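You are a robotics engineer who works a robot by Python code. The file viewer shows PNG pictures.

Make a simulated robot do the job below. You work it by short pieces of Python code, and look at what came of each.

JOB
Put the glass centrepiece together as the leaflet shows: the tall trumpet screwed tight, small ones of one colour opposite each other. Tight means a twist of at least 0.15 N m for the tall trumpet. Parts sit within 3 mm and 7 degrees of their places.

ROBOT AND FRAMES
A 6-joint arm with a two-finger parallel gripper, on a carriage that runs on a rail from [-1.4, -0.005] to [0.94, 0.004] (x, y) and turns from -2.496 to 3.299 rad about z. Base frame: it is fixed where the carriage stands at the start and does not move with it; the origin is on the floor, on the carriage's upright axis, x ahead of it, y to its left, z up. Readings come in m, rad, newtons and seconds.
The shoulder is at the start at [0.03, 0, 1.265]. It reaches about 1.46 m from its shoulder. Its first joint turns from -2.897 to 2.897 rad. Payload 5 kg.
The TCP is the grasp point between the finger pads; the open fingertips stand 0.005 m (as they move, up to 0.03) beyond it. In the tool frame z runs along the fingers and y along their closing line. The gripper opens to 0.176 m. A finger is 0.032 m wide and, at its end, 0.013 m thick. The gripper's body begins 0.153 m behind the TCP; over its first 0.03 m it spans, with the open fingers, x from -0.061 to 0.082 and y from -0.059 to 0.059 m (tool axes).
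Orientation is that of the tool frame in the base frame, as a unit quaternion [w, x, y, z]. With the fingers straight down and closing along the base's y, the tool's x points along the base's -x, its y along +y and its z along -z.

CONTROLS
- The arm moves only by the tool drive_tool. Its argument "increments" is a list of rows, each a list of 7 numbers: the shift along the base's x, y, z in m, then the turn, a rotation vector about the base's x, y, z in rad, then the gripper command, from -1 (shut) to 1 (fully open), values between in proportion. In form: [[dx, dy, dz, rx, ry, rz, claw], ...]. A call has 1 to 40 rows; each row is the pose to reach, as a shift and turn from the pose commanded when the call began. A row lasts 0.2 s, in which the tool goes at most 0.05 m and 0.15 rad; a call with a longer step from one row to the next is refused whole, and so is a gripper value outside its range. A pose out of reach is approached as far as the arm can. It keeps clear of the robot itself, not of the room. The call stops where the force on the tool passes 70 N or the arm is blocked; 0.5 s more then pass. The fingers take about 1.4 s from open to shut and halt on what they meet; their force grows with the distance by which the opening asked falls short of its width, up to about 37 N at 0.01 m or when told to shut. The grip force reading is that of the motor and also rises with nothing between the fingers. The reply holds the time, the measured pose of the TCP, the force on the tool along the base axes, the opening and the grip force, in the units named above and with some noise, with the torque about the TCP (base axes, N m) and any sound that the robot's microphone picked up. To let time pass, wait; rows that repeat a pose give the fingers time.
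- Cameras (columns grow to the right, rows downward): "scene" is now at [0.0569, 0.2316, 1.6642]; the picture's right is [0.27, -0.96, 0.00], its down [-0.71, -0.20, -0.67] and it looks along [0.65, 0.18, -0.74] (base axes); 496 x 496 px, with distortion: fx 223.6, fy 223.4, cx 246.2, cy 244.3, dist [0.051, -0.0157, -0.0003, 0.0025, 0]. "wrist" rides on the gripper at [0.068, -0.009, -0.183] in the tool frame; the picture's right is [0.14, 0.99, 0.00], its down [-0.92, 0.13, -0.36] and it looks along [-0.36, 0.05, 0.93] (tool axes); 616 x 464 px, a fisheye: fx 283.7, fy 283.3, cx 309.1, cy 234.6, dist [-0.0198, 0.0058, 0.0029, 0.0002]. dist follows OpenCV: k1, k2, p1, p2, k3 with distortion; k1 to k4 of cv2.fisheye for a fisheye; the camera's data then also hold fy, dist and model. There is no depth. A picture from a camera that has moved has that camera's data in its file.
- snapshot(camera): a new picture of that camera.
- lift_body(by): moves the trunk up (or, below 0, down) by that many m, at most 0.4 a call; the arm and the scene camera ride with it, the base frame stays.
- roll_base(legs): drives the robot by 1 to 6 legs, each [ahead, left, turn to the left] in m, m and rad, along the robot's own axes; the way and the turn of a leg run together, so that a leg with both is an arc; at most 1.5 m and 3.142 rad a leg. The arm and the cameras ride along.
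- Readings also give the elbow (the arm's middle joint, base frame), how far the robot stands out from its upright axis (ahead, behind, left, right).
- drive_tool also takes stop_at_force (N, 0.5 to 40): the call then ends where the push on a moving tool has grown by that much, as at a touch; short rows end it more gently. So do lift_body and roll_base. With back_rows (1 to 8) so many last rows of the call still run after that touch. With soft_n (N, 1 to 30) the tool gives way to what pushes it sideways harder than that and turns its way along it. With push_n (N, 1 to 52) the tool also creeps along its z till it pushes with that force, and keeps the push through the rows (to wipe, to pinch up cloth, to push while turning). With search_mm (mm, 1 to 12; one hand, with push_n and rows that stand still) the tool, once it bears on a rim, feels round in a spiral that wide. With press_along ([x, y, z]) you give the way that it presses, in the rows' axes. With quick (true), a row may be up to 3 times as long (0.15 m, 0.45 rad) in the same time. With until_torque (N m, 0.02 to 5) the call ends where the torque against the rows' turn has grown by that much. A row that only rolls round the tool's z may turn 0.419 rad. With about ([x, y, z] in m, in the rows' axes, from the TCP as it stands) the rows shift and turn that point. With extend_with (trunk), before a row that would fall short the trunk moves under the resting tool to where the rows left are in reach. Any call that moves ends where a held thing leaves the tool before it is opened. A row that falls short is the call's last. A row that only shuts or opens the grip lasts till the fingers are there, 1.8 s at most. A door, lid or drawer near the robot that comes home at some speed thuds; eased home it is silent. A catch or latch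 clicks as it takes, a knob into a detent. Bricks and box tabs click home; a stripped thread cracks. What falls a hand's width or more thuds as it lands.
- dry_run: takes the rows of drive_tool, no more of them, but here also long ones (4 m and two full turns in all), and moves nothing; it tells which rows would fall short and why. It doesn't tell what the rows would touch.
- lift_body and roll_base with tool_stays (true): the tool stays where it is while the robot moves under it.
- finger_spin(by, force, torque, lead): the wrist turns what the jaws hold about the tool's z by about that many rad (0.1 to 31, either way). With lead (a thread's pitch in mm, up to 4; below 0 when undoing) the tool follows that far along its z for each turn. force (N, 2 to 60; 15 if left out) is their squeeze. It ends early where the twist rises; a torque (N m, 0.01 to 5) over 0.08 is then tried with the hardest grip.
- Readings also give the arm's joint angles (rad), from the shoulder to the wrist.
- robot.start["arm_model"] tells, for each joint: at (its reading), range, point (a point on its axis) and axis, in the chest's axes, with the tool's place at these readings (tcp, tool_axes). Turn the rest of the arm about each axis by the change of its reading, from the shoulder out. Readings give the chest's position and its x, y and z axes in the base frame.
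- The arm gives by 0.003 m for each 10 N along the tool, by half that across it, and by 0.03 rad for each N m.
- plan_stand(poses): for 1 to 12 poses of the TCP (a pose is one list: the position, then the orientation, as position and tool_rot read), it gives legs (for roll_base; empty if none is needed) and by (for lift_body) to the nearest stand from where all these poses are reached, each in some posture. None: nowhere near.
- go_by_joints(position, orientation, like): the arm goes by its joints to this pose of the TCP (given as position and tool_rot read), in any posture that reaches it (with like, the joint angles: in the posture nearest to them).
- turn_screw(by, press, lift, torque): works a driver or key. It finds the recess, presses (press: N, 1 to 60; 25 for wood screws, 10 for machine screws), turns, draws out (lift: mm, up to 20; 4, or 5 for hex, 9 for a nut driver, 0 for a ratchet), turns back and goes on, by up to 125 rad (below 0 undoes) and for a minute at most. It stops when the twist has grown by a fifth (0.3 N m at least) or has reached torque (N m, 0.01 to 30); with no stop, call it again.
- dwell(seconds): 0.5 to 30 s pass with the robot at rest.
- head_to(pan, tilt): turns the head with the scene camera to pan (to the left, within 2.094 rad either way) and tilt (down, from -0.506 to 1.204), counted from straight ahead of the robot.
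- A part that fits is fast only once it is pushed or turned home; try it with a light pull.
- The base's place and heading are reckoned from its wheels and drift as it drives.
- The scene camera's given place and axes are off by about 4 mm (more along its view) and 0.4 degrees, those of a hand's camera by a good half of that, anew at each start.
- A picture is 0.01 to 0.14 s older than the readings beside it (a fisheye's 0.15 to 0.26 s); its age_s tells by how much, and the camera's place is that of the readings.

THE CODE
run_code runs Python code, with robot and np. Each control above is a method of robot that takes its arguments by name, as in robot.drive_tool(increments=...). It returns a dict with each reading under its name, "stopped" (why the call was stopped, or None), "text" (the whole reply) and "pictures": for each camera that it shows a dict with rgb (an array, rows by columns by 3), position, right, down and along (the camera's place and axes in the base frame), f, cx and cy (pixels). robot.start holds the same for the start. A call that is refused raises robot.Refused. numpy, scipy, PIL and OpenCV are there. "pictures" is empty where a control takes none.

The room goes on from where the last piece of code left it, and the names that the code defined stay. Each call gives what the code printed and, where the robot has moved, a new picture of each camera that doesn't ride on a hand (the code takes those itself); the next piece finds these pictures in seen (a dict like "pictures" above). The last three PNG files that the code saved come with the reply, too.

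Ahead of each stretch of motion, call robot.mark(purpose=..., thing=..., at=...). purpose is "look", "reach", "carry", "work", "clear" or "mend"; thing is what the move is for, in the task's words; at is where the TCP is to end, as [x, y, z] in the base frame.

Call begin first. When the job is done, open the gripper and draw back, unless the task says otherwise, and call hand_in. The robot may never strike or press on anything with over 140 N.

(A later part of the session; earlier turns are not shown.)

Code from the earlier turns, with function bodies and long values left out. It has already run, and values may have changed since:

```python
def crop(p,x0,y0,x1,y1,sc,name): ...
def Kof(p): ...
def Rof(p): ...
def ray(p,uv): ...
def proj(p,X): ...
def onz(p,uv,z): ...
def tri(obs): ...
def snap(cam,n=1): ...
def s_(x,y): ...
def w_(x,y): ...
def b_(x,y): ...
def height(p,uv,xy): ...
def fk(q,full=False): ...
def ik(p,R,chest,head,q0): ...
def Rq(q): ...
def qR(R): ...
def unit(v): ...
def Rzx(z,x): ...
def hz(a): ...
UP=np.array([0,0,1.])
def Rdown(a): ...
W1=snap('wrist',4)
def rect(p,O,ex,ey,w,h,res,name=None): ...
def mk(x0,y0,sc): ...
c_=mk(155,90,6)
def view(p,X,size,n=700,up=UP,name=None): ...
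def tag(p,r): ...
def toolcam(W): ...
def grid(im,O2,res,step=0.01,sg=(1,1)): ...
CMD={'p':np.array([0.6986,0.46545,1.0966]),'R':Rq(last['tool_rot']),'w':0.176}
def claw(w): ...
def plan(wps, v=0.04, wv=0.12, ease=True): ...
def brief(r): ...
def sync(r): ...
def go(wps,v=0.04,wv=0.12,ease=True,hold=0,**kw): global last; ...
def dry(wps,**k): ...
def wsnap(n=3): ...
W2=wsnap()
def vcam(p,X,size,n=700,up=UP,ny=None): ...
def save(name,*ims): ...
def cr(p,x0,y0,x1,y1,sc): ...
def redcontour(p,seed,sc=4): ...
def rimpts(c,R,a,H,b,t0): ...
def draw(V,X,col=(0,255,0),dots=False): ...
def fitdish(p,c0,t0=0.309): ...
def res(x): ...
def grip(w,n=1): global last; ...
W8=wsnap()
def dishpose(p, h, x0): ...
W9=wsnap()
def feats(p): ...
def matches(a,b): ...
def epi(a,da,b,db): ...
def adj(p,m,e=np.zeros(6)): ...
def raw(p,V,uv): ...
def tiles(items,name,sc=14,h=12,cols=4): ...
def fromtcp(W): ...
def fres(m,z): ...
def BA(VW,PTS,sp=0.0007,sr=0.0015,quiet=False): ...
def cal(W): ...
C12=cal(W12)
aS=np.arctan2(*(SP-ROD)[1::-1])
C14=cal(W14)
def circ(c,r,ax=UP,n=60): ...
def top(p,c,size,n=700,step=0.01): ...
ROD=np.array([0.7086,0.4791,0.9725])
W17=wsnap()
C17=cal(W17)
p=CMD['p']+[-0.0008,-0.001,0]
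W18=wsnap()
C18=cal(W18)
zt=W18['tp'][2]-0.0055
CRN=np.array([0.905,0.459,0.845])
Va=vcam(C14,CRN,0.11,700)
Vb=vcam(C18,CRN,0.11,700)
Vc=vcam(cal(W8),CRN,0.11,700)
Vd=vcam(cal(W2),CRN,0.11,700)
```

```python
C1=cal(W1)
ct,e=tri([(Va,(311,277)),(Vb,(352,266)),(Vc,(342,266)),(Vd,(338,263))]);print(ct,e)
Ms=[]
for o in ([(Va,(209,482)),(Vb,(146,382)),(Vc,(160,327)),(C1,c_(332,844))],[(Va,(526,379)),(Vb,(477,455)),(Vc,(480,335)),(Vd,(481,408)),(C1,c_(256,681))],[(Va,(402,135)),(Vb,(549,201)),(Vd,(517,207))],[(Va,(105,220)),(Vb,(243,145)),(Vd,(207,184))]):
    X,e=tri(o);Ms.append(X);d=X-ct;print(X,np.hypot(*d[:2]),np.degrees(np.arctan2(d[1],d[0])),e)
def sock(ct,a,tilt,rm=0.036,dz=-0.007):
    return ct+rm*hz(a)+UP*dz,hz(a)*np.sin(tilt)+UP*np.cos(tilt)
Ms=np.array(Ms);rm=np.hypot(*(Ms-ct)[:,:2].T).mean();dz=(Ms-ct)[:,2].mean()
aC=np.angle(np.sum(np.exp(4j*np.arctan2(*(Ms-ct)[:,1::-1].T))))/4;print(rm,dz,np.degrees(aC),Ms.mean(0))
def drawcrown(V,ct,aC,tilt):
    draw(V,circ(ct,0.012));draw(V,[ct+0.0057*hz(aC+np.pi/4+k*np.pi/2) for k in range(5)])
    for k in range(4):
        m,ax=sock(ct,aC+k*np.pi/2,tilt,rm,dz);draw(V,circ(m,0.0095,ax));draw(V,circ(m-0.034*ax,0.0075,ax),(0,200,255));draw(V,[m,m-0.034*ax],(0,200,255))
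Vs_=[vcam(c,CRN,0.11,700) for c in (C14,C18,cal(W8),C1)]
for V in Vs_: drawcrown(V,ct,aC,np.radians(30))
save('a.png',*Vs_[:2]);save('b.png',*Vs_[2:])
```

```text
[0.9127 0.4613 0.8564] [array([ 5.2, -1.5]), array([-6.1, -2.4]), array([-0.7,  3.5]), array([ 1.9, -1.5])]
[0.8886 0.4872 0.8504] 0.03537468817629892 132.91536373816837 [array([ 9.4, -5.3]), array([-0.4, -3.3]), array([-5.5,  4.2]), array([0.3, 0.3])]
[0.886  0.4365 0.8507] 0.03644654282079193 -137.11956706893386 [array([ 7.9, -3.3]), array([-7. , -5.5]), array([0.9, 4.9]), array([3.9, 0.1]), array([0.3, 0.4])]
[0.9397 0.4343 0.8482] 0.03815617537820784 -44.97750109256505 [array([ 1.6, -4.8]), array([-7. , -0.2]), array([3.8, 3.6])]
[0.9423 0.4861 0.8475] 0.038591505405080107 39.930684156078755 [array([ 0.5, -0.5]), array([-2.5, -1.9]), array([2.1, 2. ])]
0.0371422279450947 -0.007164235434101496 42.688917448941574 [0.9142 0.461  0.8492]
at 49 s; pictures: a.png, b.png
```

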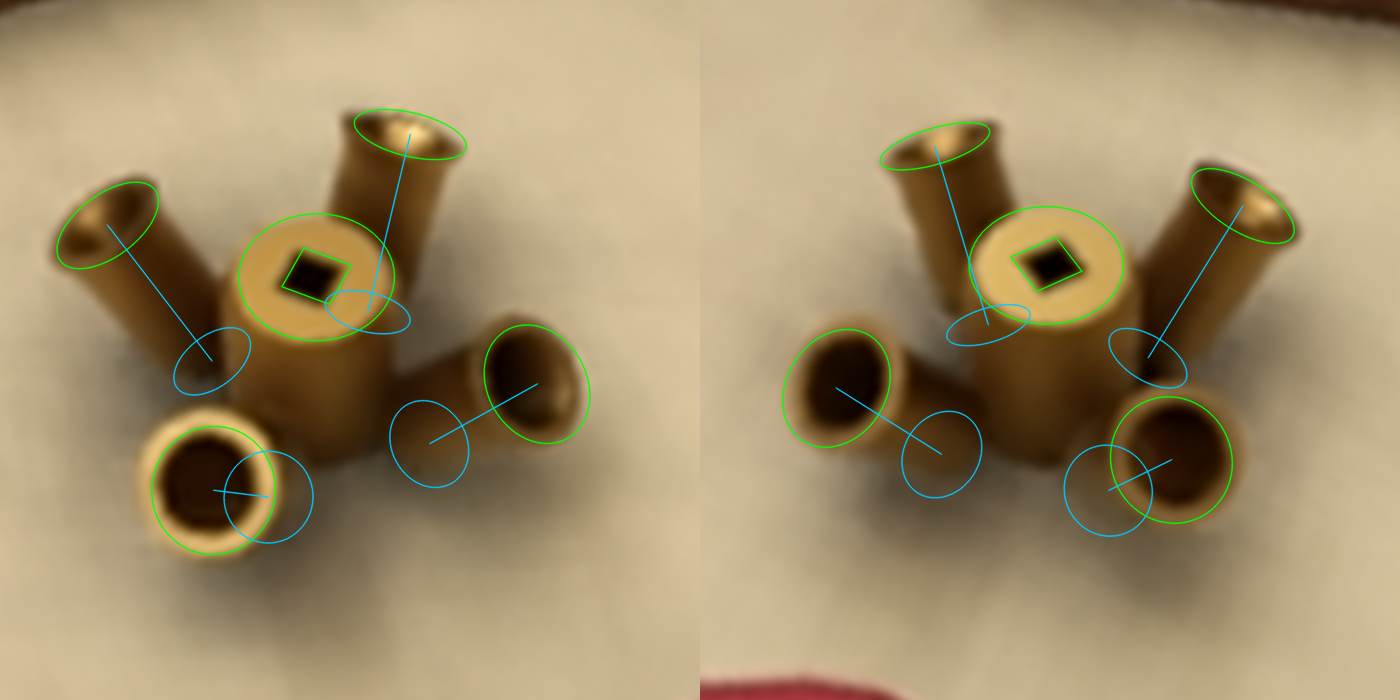

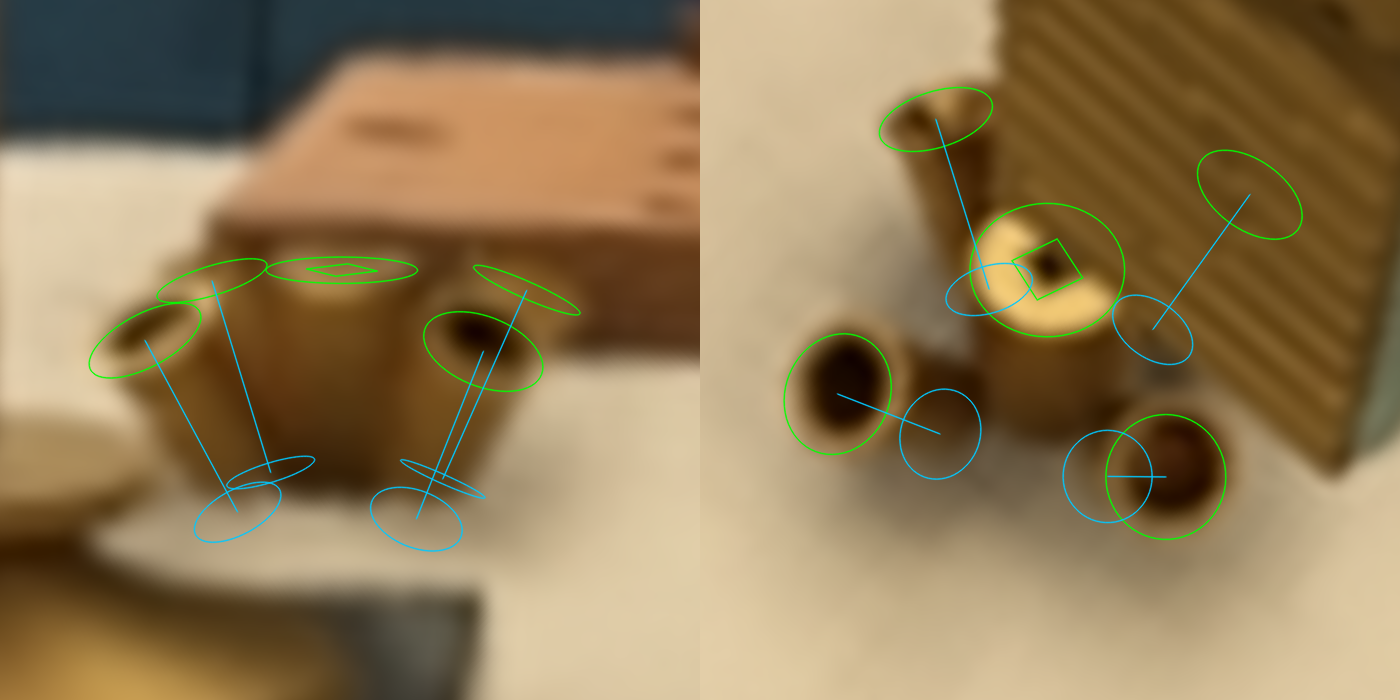

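```python
p=CMD['p'].copy()
robot.mark(purpose='clear',thing='brass spacer',at=[float(p[0]),float(p[1]),1.015])
r=grip(0.042)
RC=Rdown(aC)
robot.mark(purpose='reach',thing='crown with four sockets',at=[float(ct[0]),float(ct[1]),0.857])
r=go([([p[0],p[1],1.005],None,0.06),([0.77,0.474,1.022],Rdown(aS-0.15),0.085),([0.875,0.464,0.985],Rdown(aC+0.08),0.108),([ct[0],ct[1],0.915],RC,0.108)],v=0.035,hold=2);W19=wsnap();C19=cal(W19)
save('a.png',top(C19,ct,0.11,900),top(C19,ct-UP*0.006,0.11,900));crop(W19,0,0,616,464,2,'b.png')
```

```text
t 50.1 stop: None | position [0.7072, 0.4799, 0.9309] | force [0.7, 0.1, 0.5] | wrist_torque [0.04, 0.01, 0.02] | width 0.0425 | finger_force 0.1 | joint angles [0.297, 0.773, 0.0, 2.061, -0.003, 0.305, -0.572]
   >> mean force: [-0.27, 0.07, -0.2]
   >> joints allow a turn about the tool's z of: [3.491, -2.443]
t 53.0 stop: None | position [0.9135, 0.4614, 0.9145] | force [-0.2, 0.8, 0.5] | wrist_torque [0.0, 0.03, 0.01] | width 0.1076 | finger_force 0.0 | joint angles [0.485, 0.915, 0.0, 1.681, 0.005, 0.548, -0.199]
   >> mean force: [0.54, -0.13, -0.79]
   >> joints allow a turn about the tool's z of: [3.142, -2.793]
   rows 14 err mm [ 0.8  0.1 -0.5] rot [0.002 0.005 0.002]
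at 53 s; pictures: scene, a.png, b.png
```

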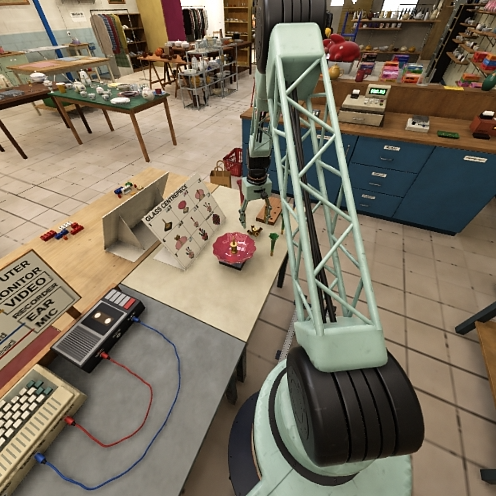

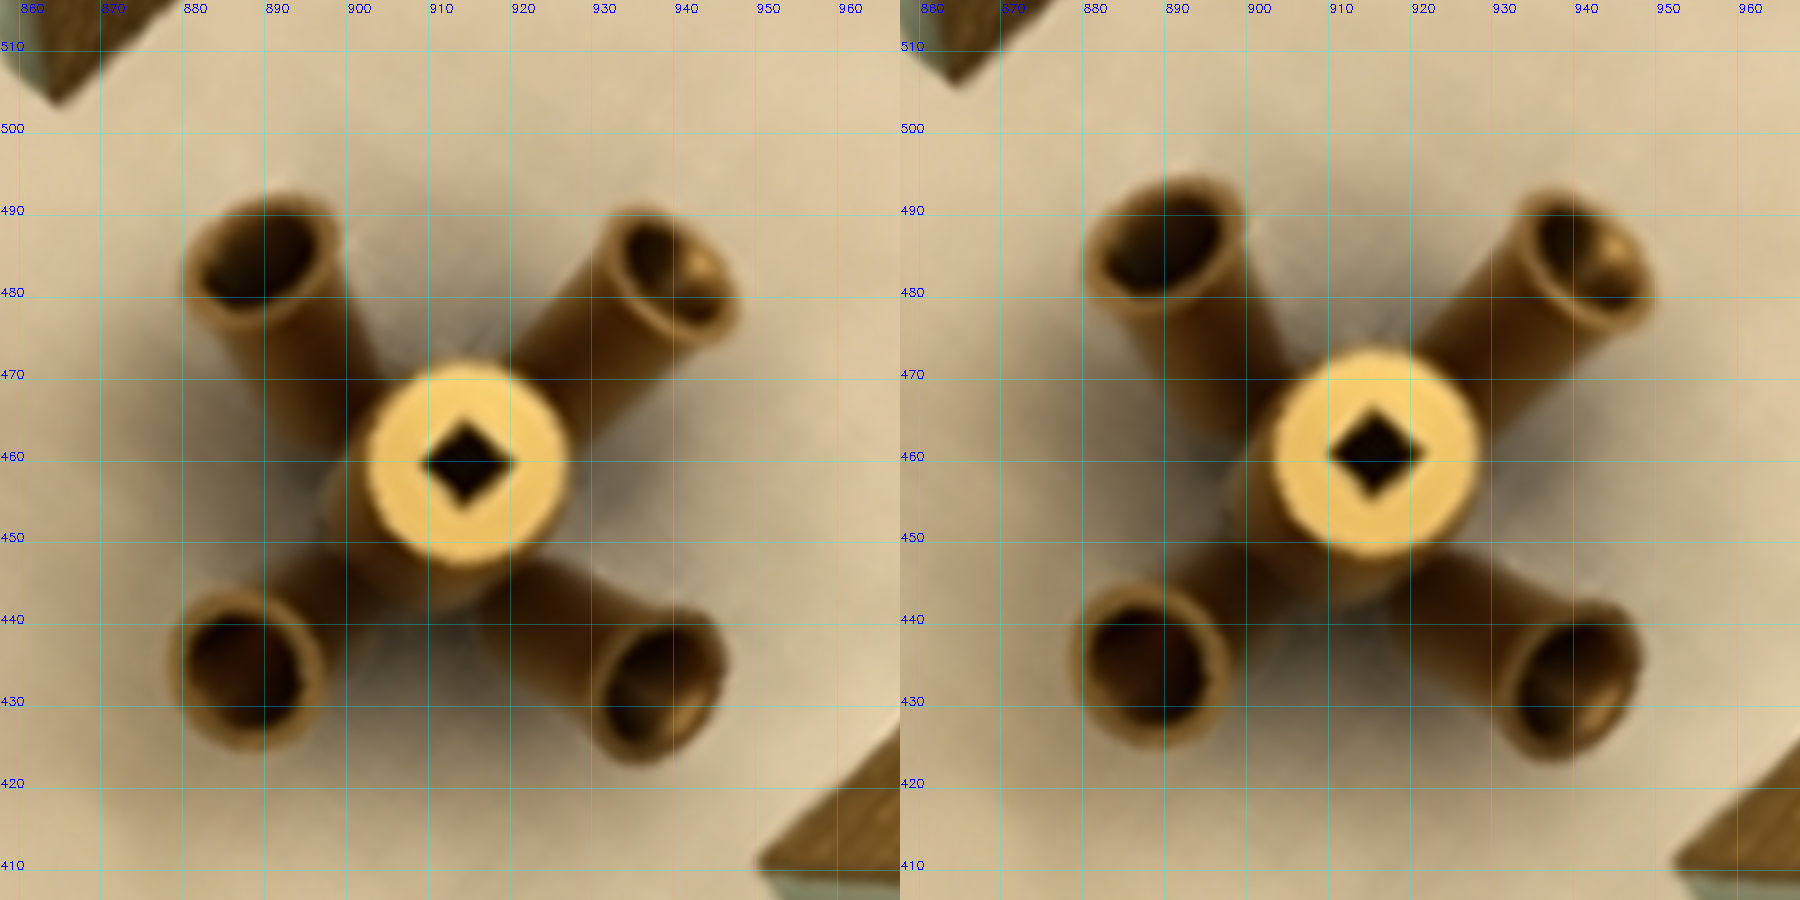

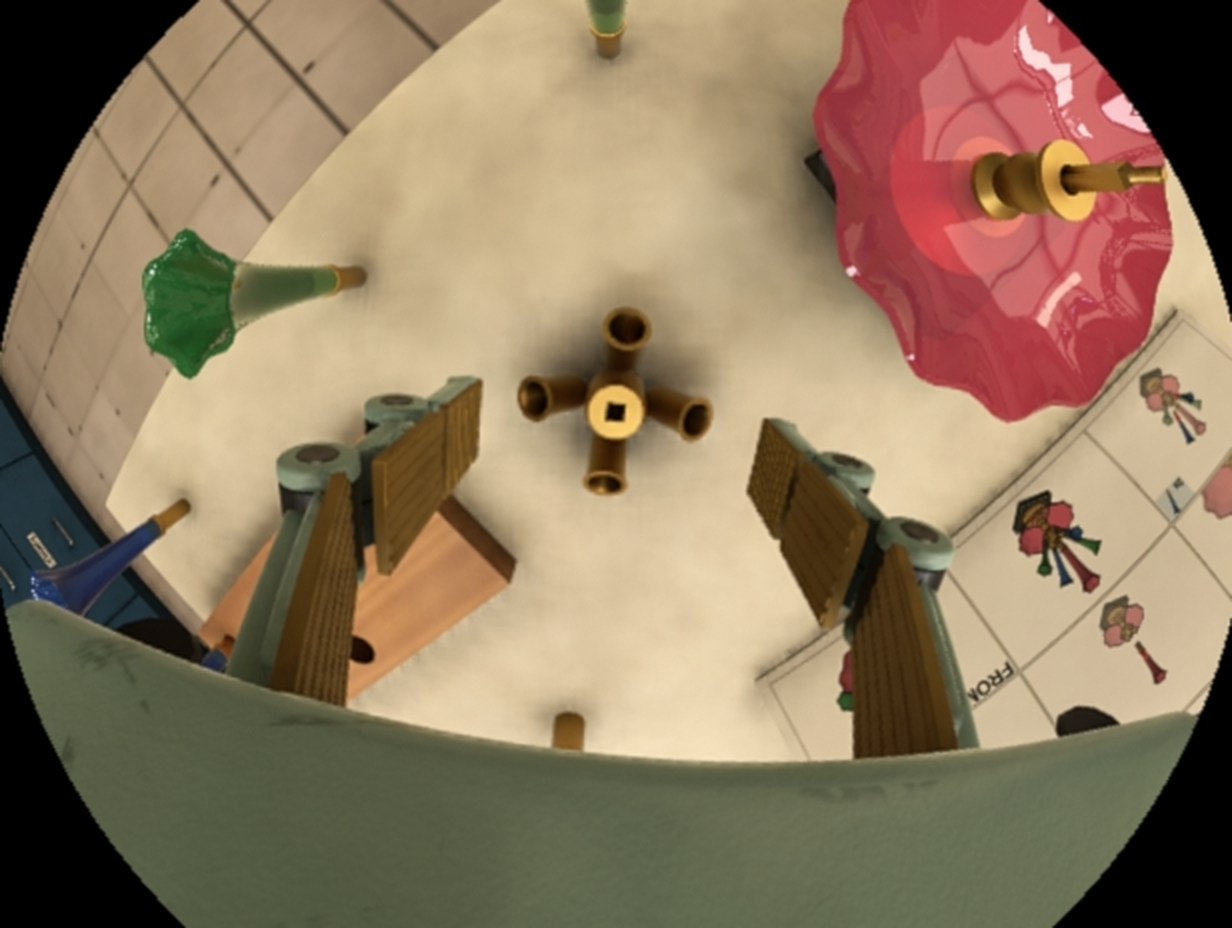

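```python
ct=np.array([0.9146,0.4597,0.8564]);aC=np.radians(42.96);RC=Rdown(aC-0.002);rm=0.0363;dz=-0.006
r=go([([ct[0]-0.0007,ct[1]-0.0003,0.858],RC,None)],v=0.02,hold=1);W20=wsnap(2)
r=grip(0.08);W21=wsnap(3)
save('a.png',top(cal(W20),ct-UP*0.006,0.11,900),top(cal(W21),ct-UP*0.006,0.11,900))
```

```text
t 54.4 stop: None | position [0.9139, 0.4591, 0.8585] | force [0.1, 0.3, 0.2] | wrist_torque [0.0, 0.01, -0.03] | width 0.1076 | finger_force 0.1 | joint angles [0.487, 0.984, 0.0, 1.674, 0.005, 0.483, -0.201]
   >> joints allow a turn about the tool's z of: [3.142, -2.793]
   rows 6 err mm [ 0.  -0.3  0.5] rot [0.004 0.001 0.001]
t 55.1 stop: None | position [0.9139, 0.459, 0.8589] | force [0.6, 0.4, 1.5] | wrist_torque [-0.02, -0.01, 0.0] | width 0.0905 | finger_force 36.3 | joint angles [0.487, 0.984, 0.0, 1.674, 0.003, 0.483, -0.199]
   >> mean force: [0.12, -0.06, 0.37]
   >> joints allow a turn about the tool's z of: [3.142, -2.793]
at 55 s; pictures: scene, a.png
```

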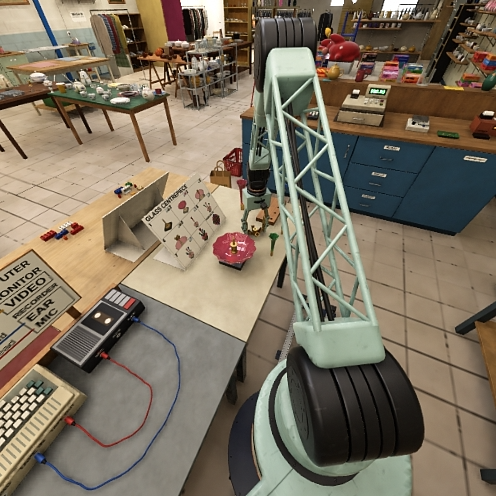

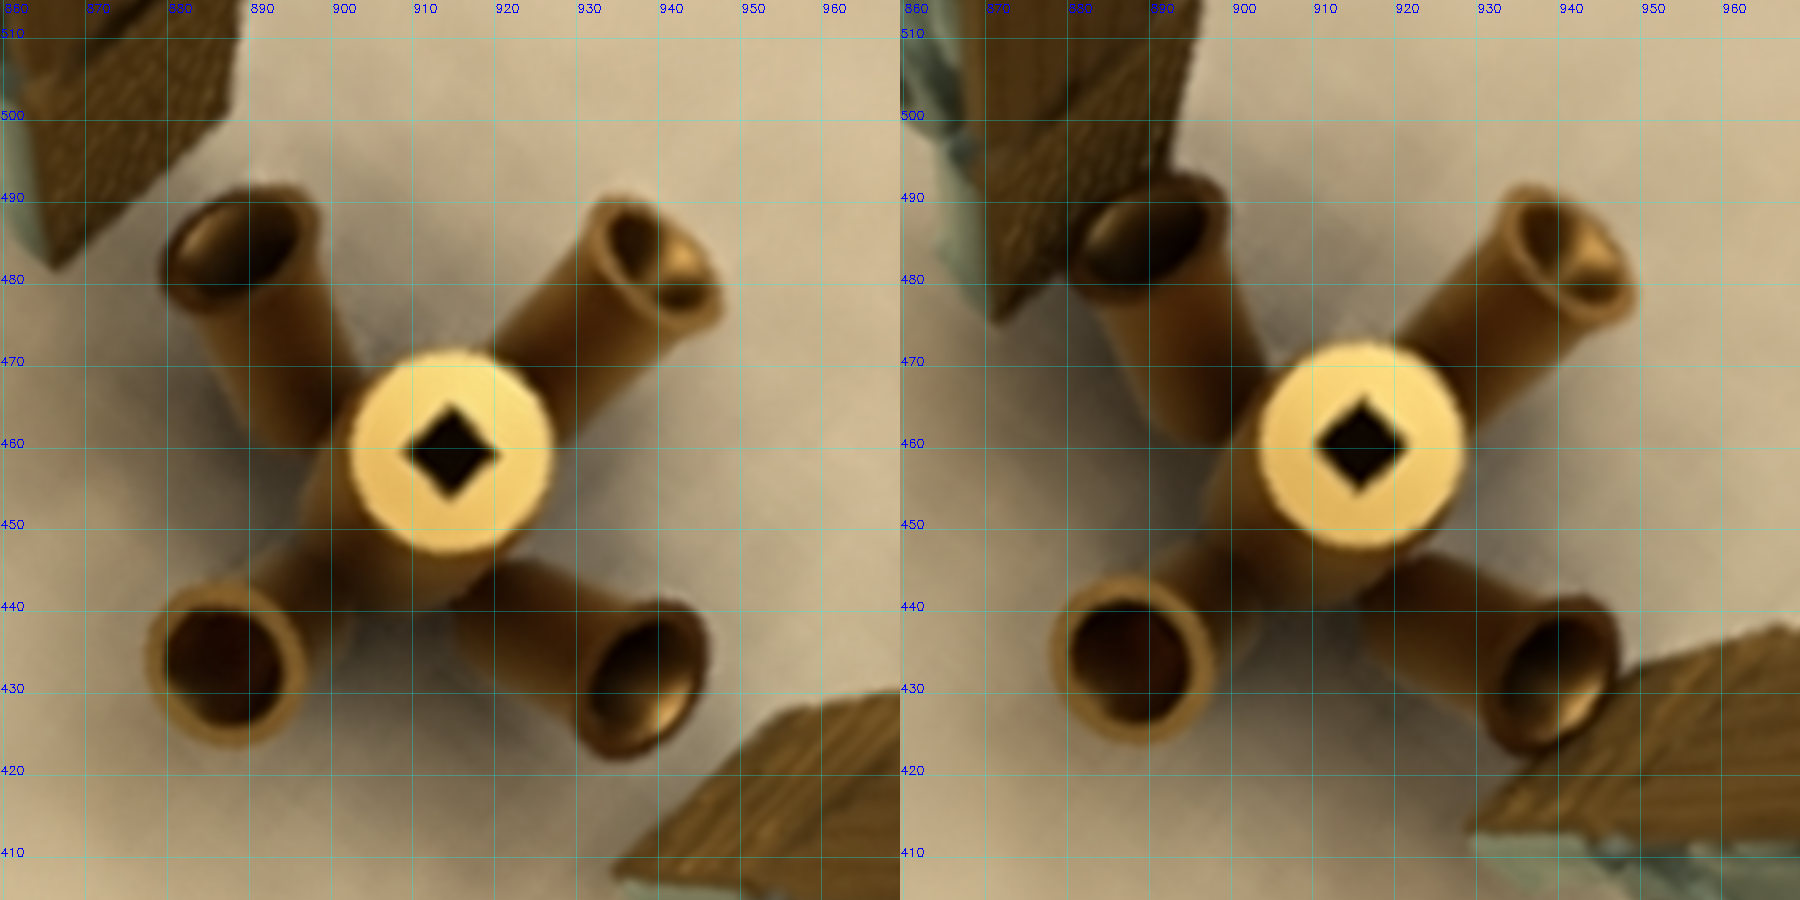

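```python
ROD=np.array([0.7080,0.4785,0.9725]);aP=np.radians(2.3);RC2=Rdown(np.radians(1.9))
robot.mark(purpose='carry',thing='crown with four sockets',at=[float(ROD[0]),float(ROD[1]),0.963])
p=CMD['p'].copy()
r=go([(p+[-0.003,0,0.085],None,None),([0.84,0.466,1.015],Rdown(0.45),None),([0.77,0.473,1.03],Rdown(0.2),None),([ROD[0],ROD[1],1.022],RC2,None)],v=0.03,hold=2);W22=wsnap(4);C22=cal(W22)
zt=W22['tp'][2]-0.0025
save('a.png',top(C22,[ROD[0],ROD[1],zt-0.006],0.11,900),top(C22,[ROD[0],ROD[1],zt],0.06,900))
save('b.png',top(C22,[ROD[0],ROD[1],0.84],0.2,900,0.02),top(C22,[ROD[0],ROD[1],0.868],0.08,900))
```

```text
t 58.4 stop: None | position [0.709, 0.48, 1.0212] | force [-0.1, 0.4, -2.3] | wrist_torque [0.03, -0.01, -0.02] | width 0.0905 | finger_force 36.5 | joint angles [0.298, 0.642, 0.0, 2.047, 0.0, 0.452, 0.707]
   >> mean force: [0.01, -0.39, -1.66]
   >> joints allow a turn about the tool's z of: [2.269, -3.665]
   rows 15 err mm [ 1.   1.5 -0.8] rot [0.    0.    0.001]
at 58 s; pictures: scene, a.png, b.png
```

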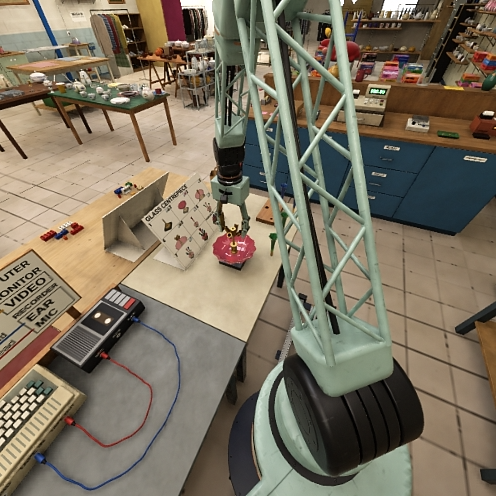

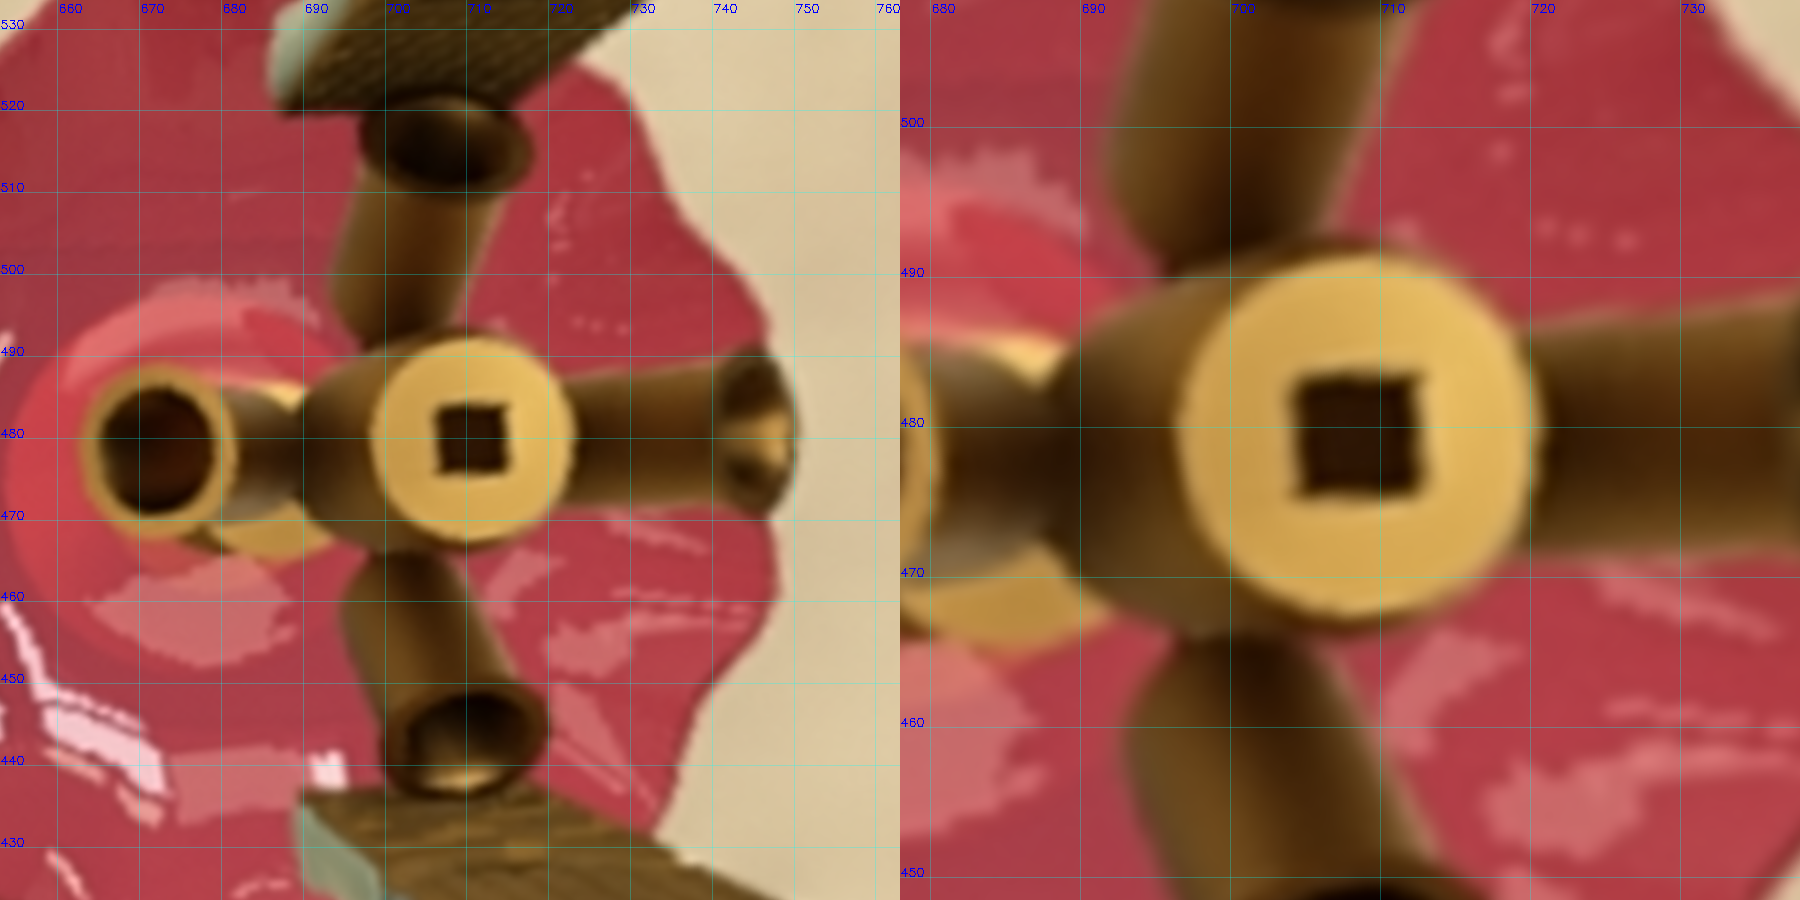

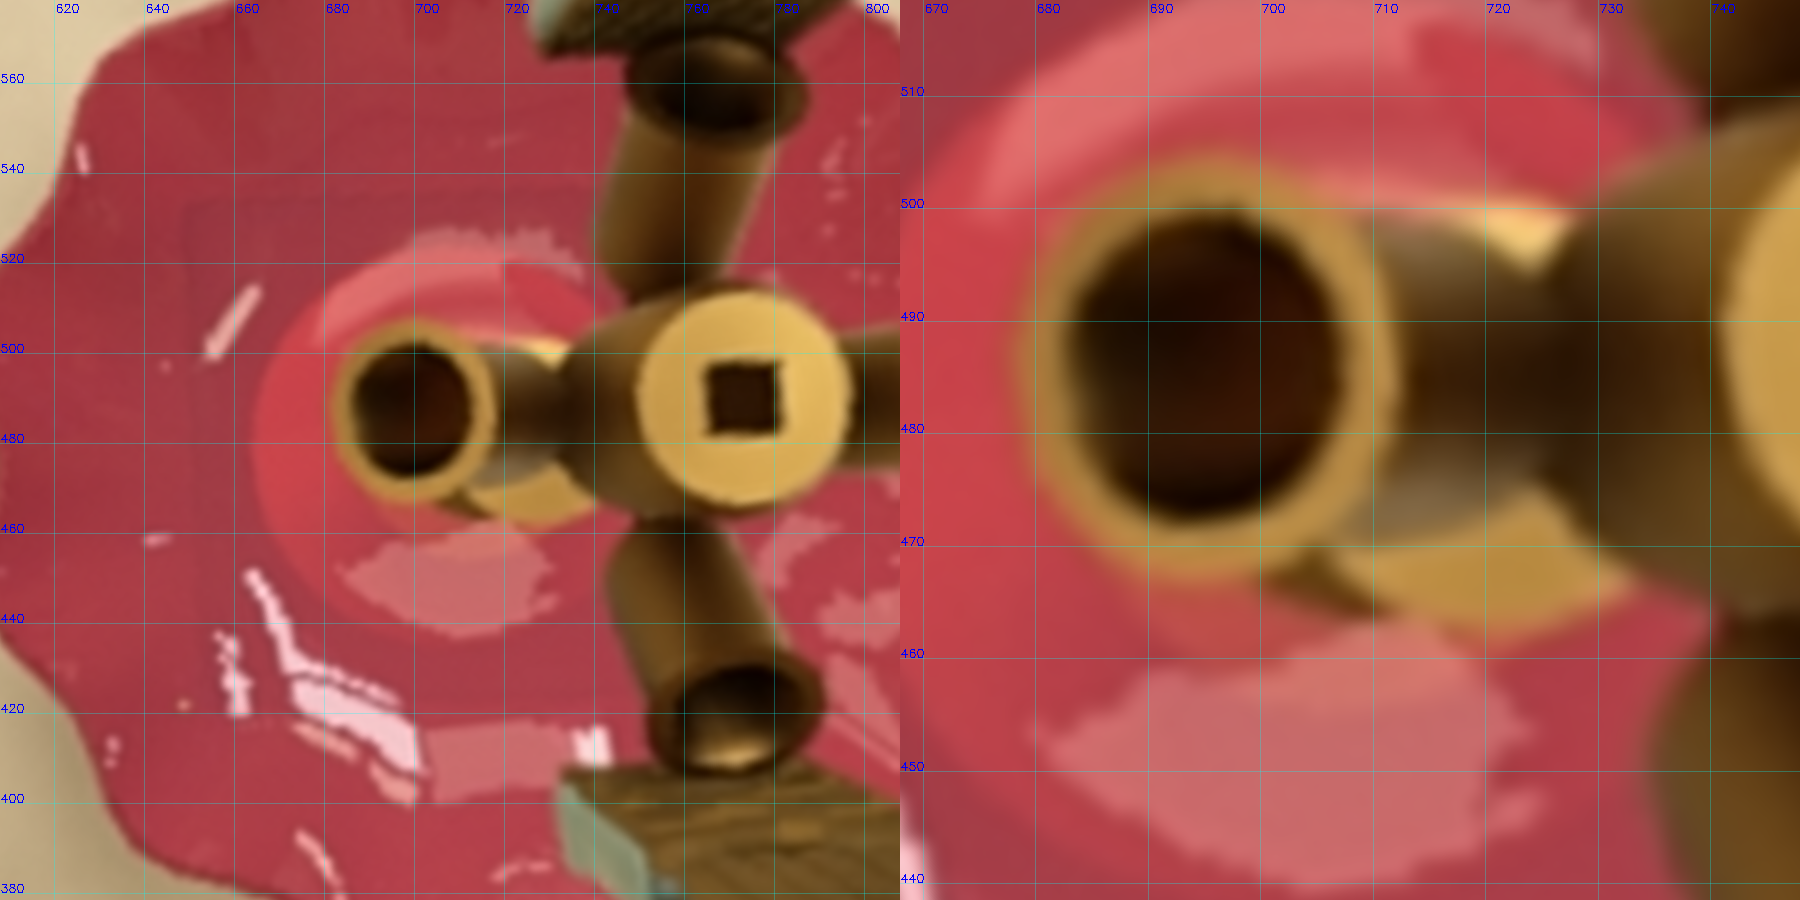

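```python
p=CMD['p']+[-0.0007,-0.0002,0]
r=go([(p-UP*0.004,None,None),(p-UP*0.066,None,None)],v=0.003,ease=False,stop_at_force=4,soft_n=1.5);W23=wsnap();C23=cal(W23)
zt=W23['tp'][2]-0.0025
save('a.png',top(C23,[ROD[0],ROD[1],zt-0.006],0.11,900),top(C23,[ROD[0],ROD[1],0.923],0.06,900))
```

```text
t 63.3 stop: stopped in row 22: the force on the tool changed by as much as was asked; the commanded pose now lies on the row's line, as far along as the tool got | position [0.7066, 0.4791, 0.9642] | force [0.1, 0.0, 1.2] | wrist_torque [-0.03, 0.01, -0.02] | width 0.0905 | finger_force 36.1 | joint angles [0.298, 0.723, 0.0, 2.065, -0.003, 0.354, 0.71]
   >> joints allow a turn about the tool's z of: [2.269, -3.665]
   >> stopped in row 22: the force on the tool changed by as much as was asked; the commanded pose now lies on the row's line, as far along as the tool got
   rows 23 err mm [-0.7  0.8  8.2] rot [ 0.    -0.002  0.001]
at 63 s; pictures: scene, a.png
```

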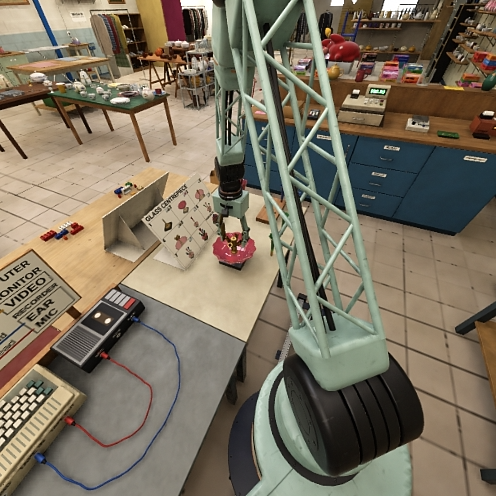

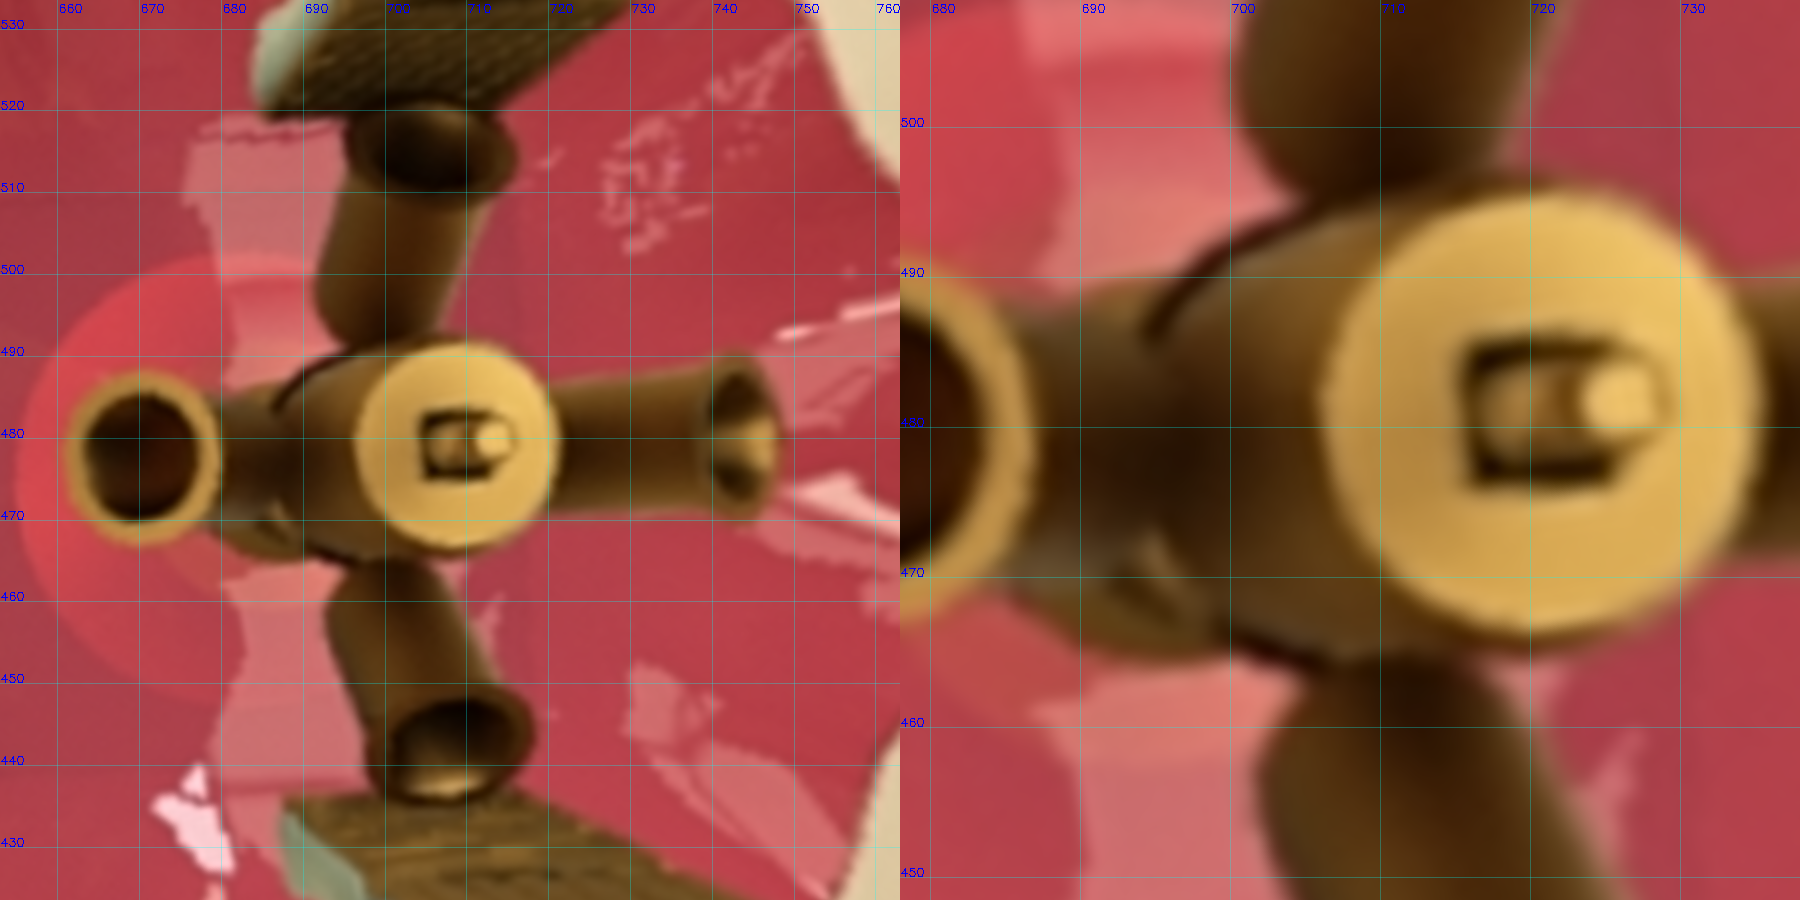

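```python
TT=np.array([1.09,0.62,0.92])
VT=[vcam(c,TT,0.12,360,ny=780) for c in (C12,cal(W9),C14,C1,cal(W2))];save('a.png',*VT)
G1=np.array([0.808,0.323,0.89]);VG=[vcam(c,G1,0.08,360,ny=760) for c in (C12,cal(W2),C18,C1,C22)];save('b.png',*VG)
G2=np.array([0.983,0.327,0.89]);VH=[vcam(c,G2,0.08,360,ny=760) for c in (C12,cal(W2),C19,C1,C22)];save('c.png',*VH)
```

```text
at 63 s; pictures: a.png, b.png, c.png
```

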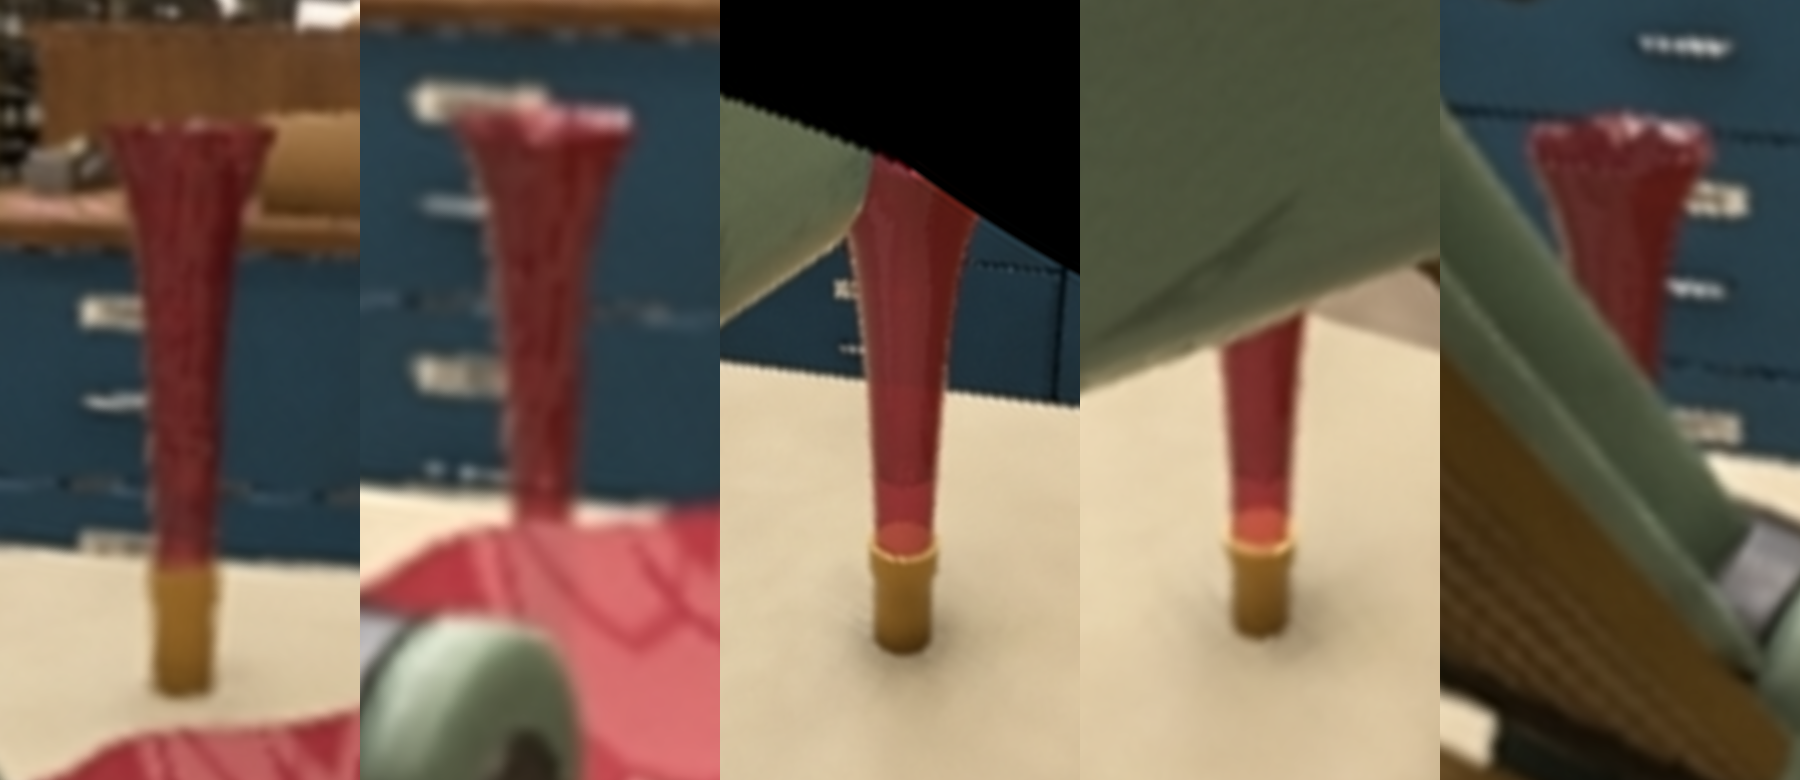

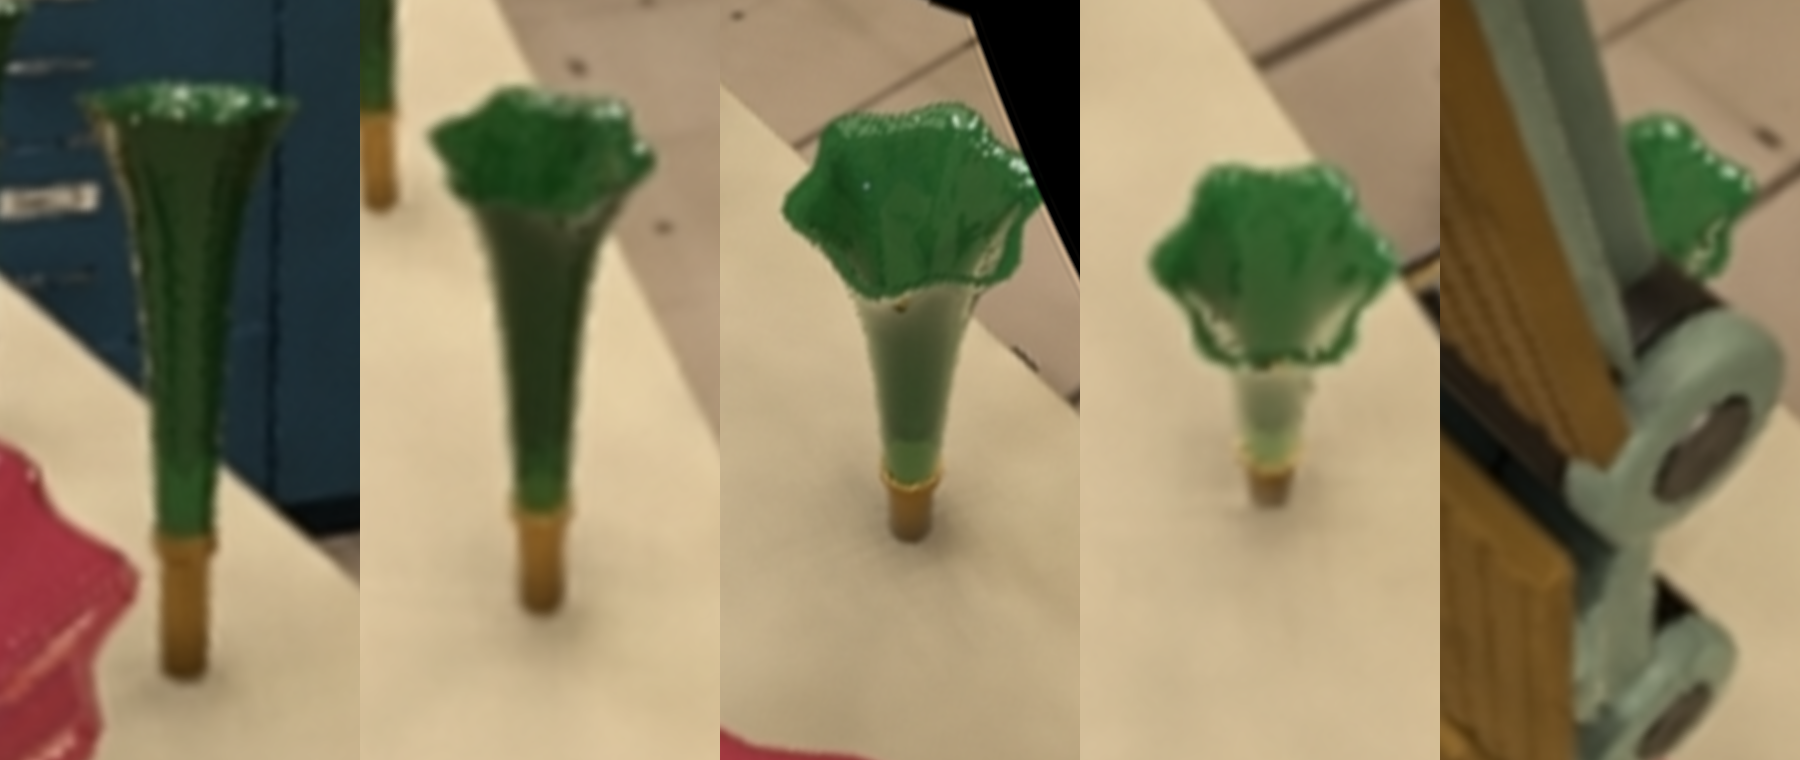

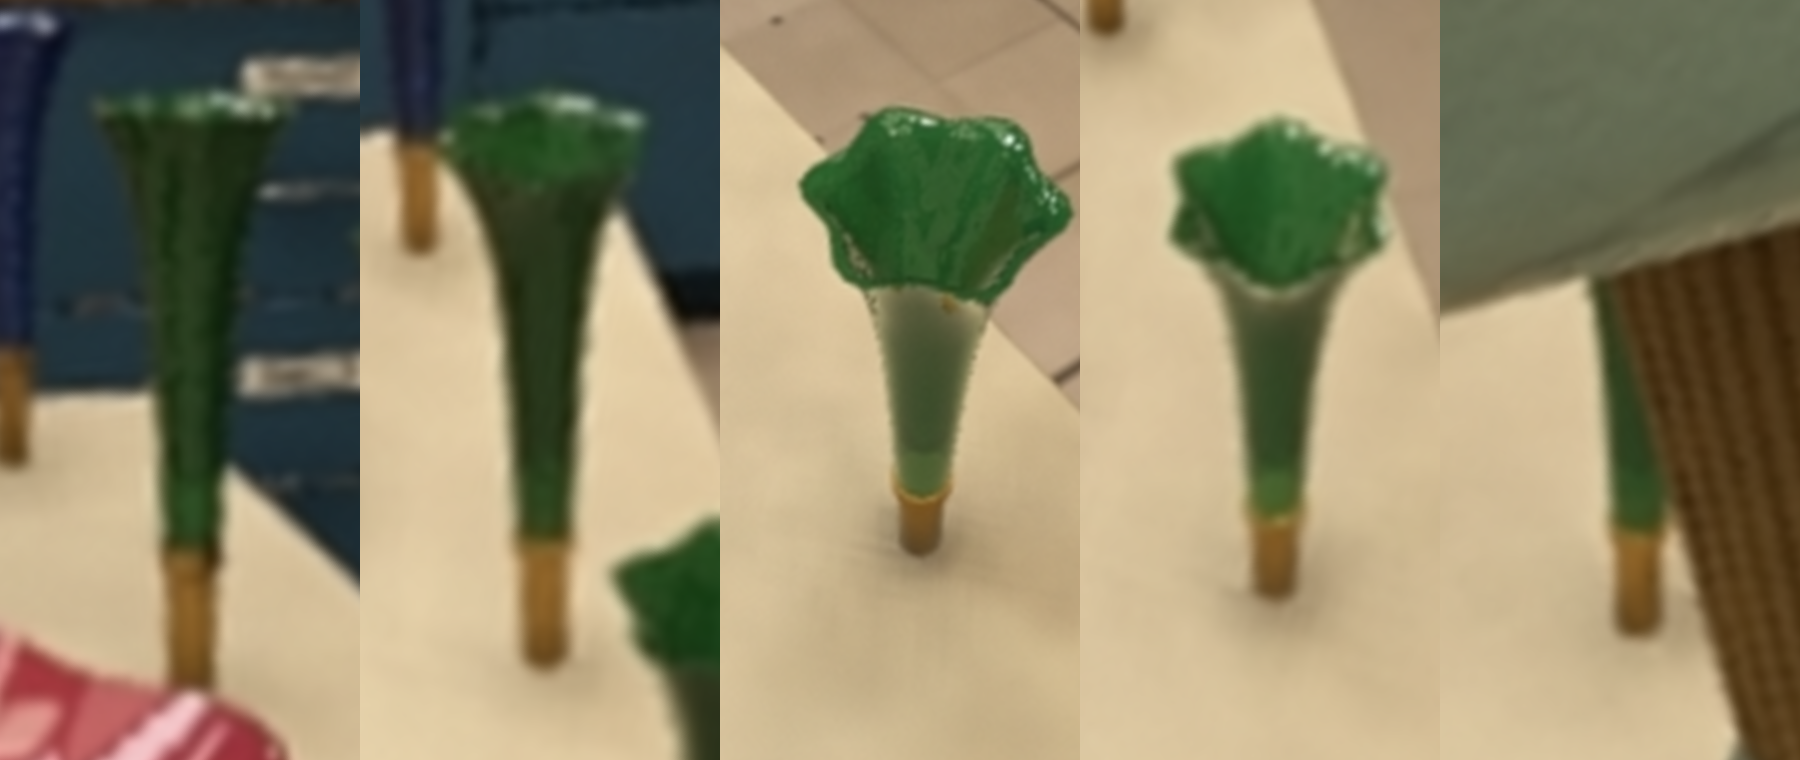

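```python
def T_(Vl,pts): return tri([(Vl[int(x//360)],(x%360,y)) for x,y in pts])
print('tall collar',T_(VT,[(185,567),(904,540),(1261,532)]));print('tall base',T_(VT,[(183,690),(903,636),(1259,618)]));print('tall top',T_(VT,[(189,128),(545,122),(1620,143)]))
print('g1 collar',T_(VG,[(186,530),(542,497),(912,466),(1272,448)]));print('g1 base',T_(VG,[(185,672),(541,600),(910,524),(1269,487)]));print('g1 top',T_(VG,[(187,104),(544,150),(915,200),(1273,264)]))
print('g2 collar',T_(VH,[(192,545),(545,530),(922,479),(1276,500),(1637,516)]));print('g2 base',T_(VH,[(544,656),(920,536),(1274,582),(1637,620)]));print('g2 top',T_(VH,[(195,107),(545,140),(936,201),(1280,200)]))
TT=T_(VT,[(185,567),(904,540),(1261,532)])[0];print(height(VT[0],(189,128),TT))
p=CMD['p'].copy()
RT=Rdown(0.3)
wps=[([p[0],p[1],1.012],None,None),([0.79,0.51,1.06],Rdown(0.1),0.095),([1.0,0.59,1.085],Rdown(0.25),0.08),([TT[0],TT[1],1.065],RT,0.078)]
dry(wps)
```

```text
tall collar (array([1.0868, 0.6175, 0.8603]), [array([-0.6, -0.4]), array([0.1, 1.1]), array([ 0.5, -0.7])])
tall base (array([1.0863, 0.618 , 0.8175]), [array([-0.3, -0.2]), array([-0.6, -0.7]), array([0.7, 1. ])])
tall top (array([1.0841, 0.6167, 1.0083]), [array([-3.8, -5.1]), array([0.3, 8.4]), array([ 3.6, -3.4])])
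g1 collar (array([0.8036, 0.323 , 0.8561]), [array([ 0.8, -3. ]), array([2.6, 4.3]), array([-0.9, -0.6]), array([-3. , -0.2])])
g1 base (array([0.8058, 0.3221, 0.8189]), [array([ 1.3, -2.7]), array([4.2, 3. ]), array([-3. , -0.9]), array([-2.4,  1.8])])
g1 top (array([0.8054, 0.3222, 0.9525]), [array([ 0.8, -2.7]), array([2.9, 4.9]), array([-2.4, -3.2]), array([-2.8,  1.3])])
g2 collar (array([0.9756, 0.3259, 0.8541]), [array([ 0.8, -1.9]), array([4.9, 1.5]), array([-0.9, -0.2]), array([-4.2,  0.7]), array([-0.6,  0.3])])
g2 base (array([0.9765, 0.3255, 0.8189]), [array([ 6.6, -1.5]), array([-1.9,  2.3]), array([-2.2,  1.1]), array([-1.4, -1. ])])
g2 top (array([0.9763, 0.3253, 0.9521]), [array([ 0.2, -2.5]), array([ 8.1, -0.7]), array([-5.7, -0.5]), array([-4.2,  5. ])])
[1.0871 0.6161 1.0066]
14 every row is in reach
at 63 s; pictures: scene
```

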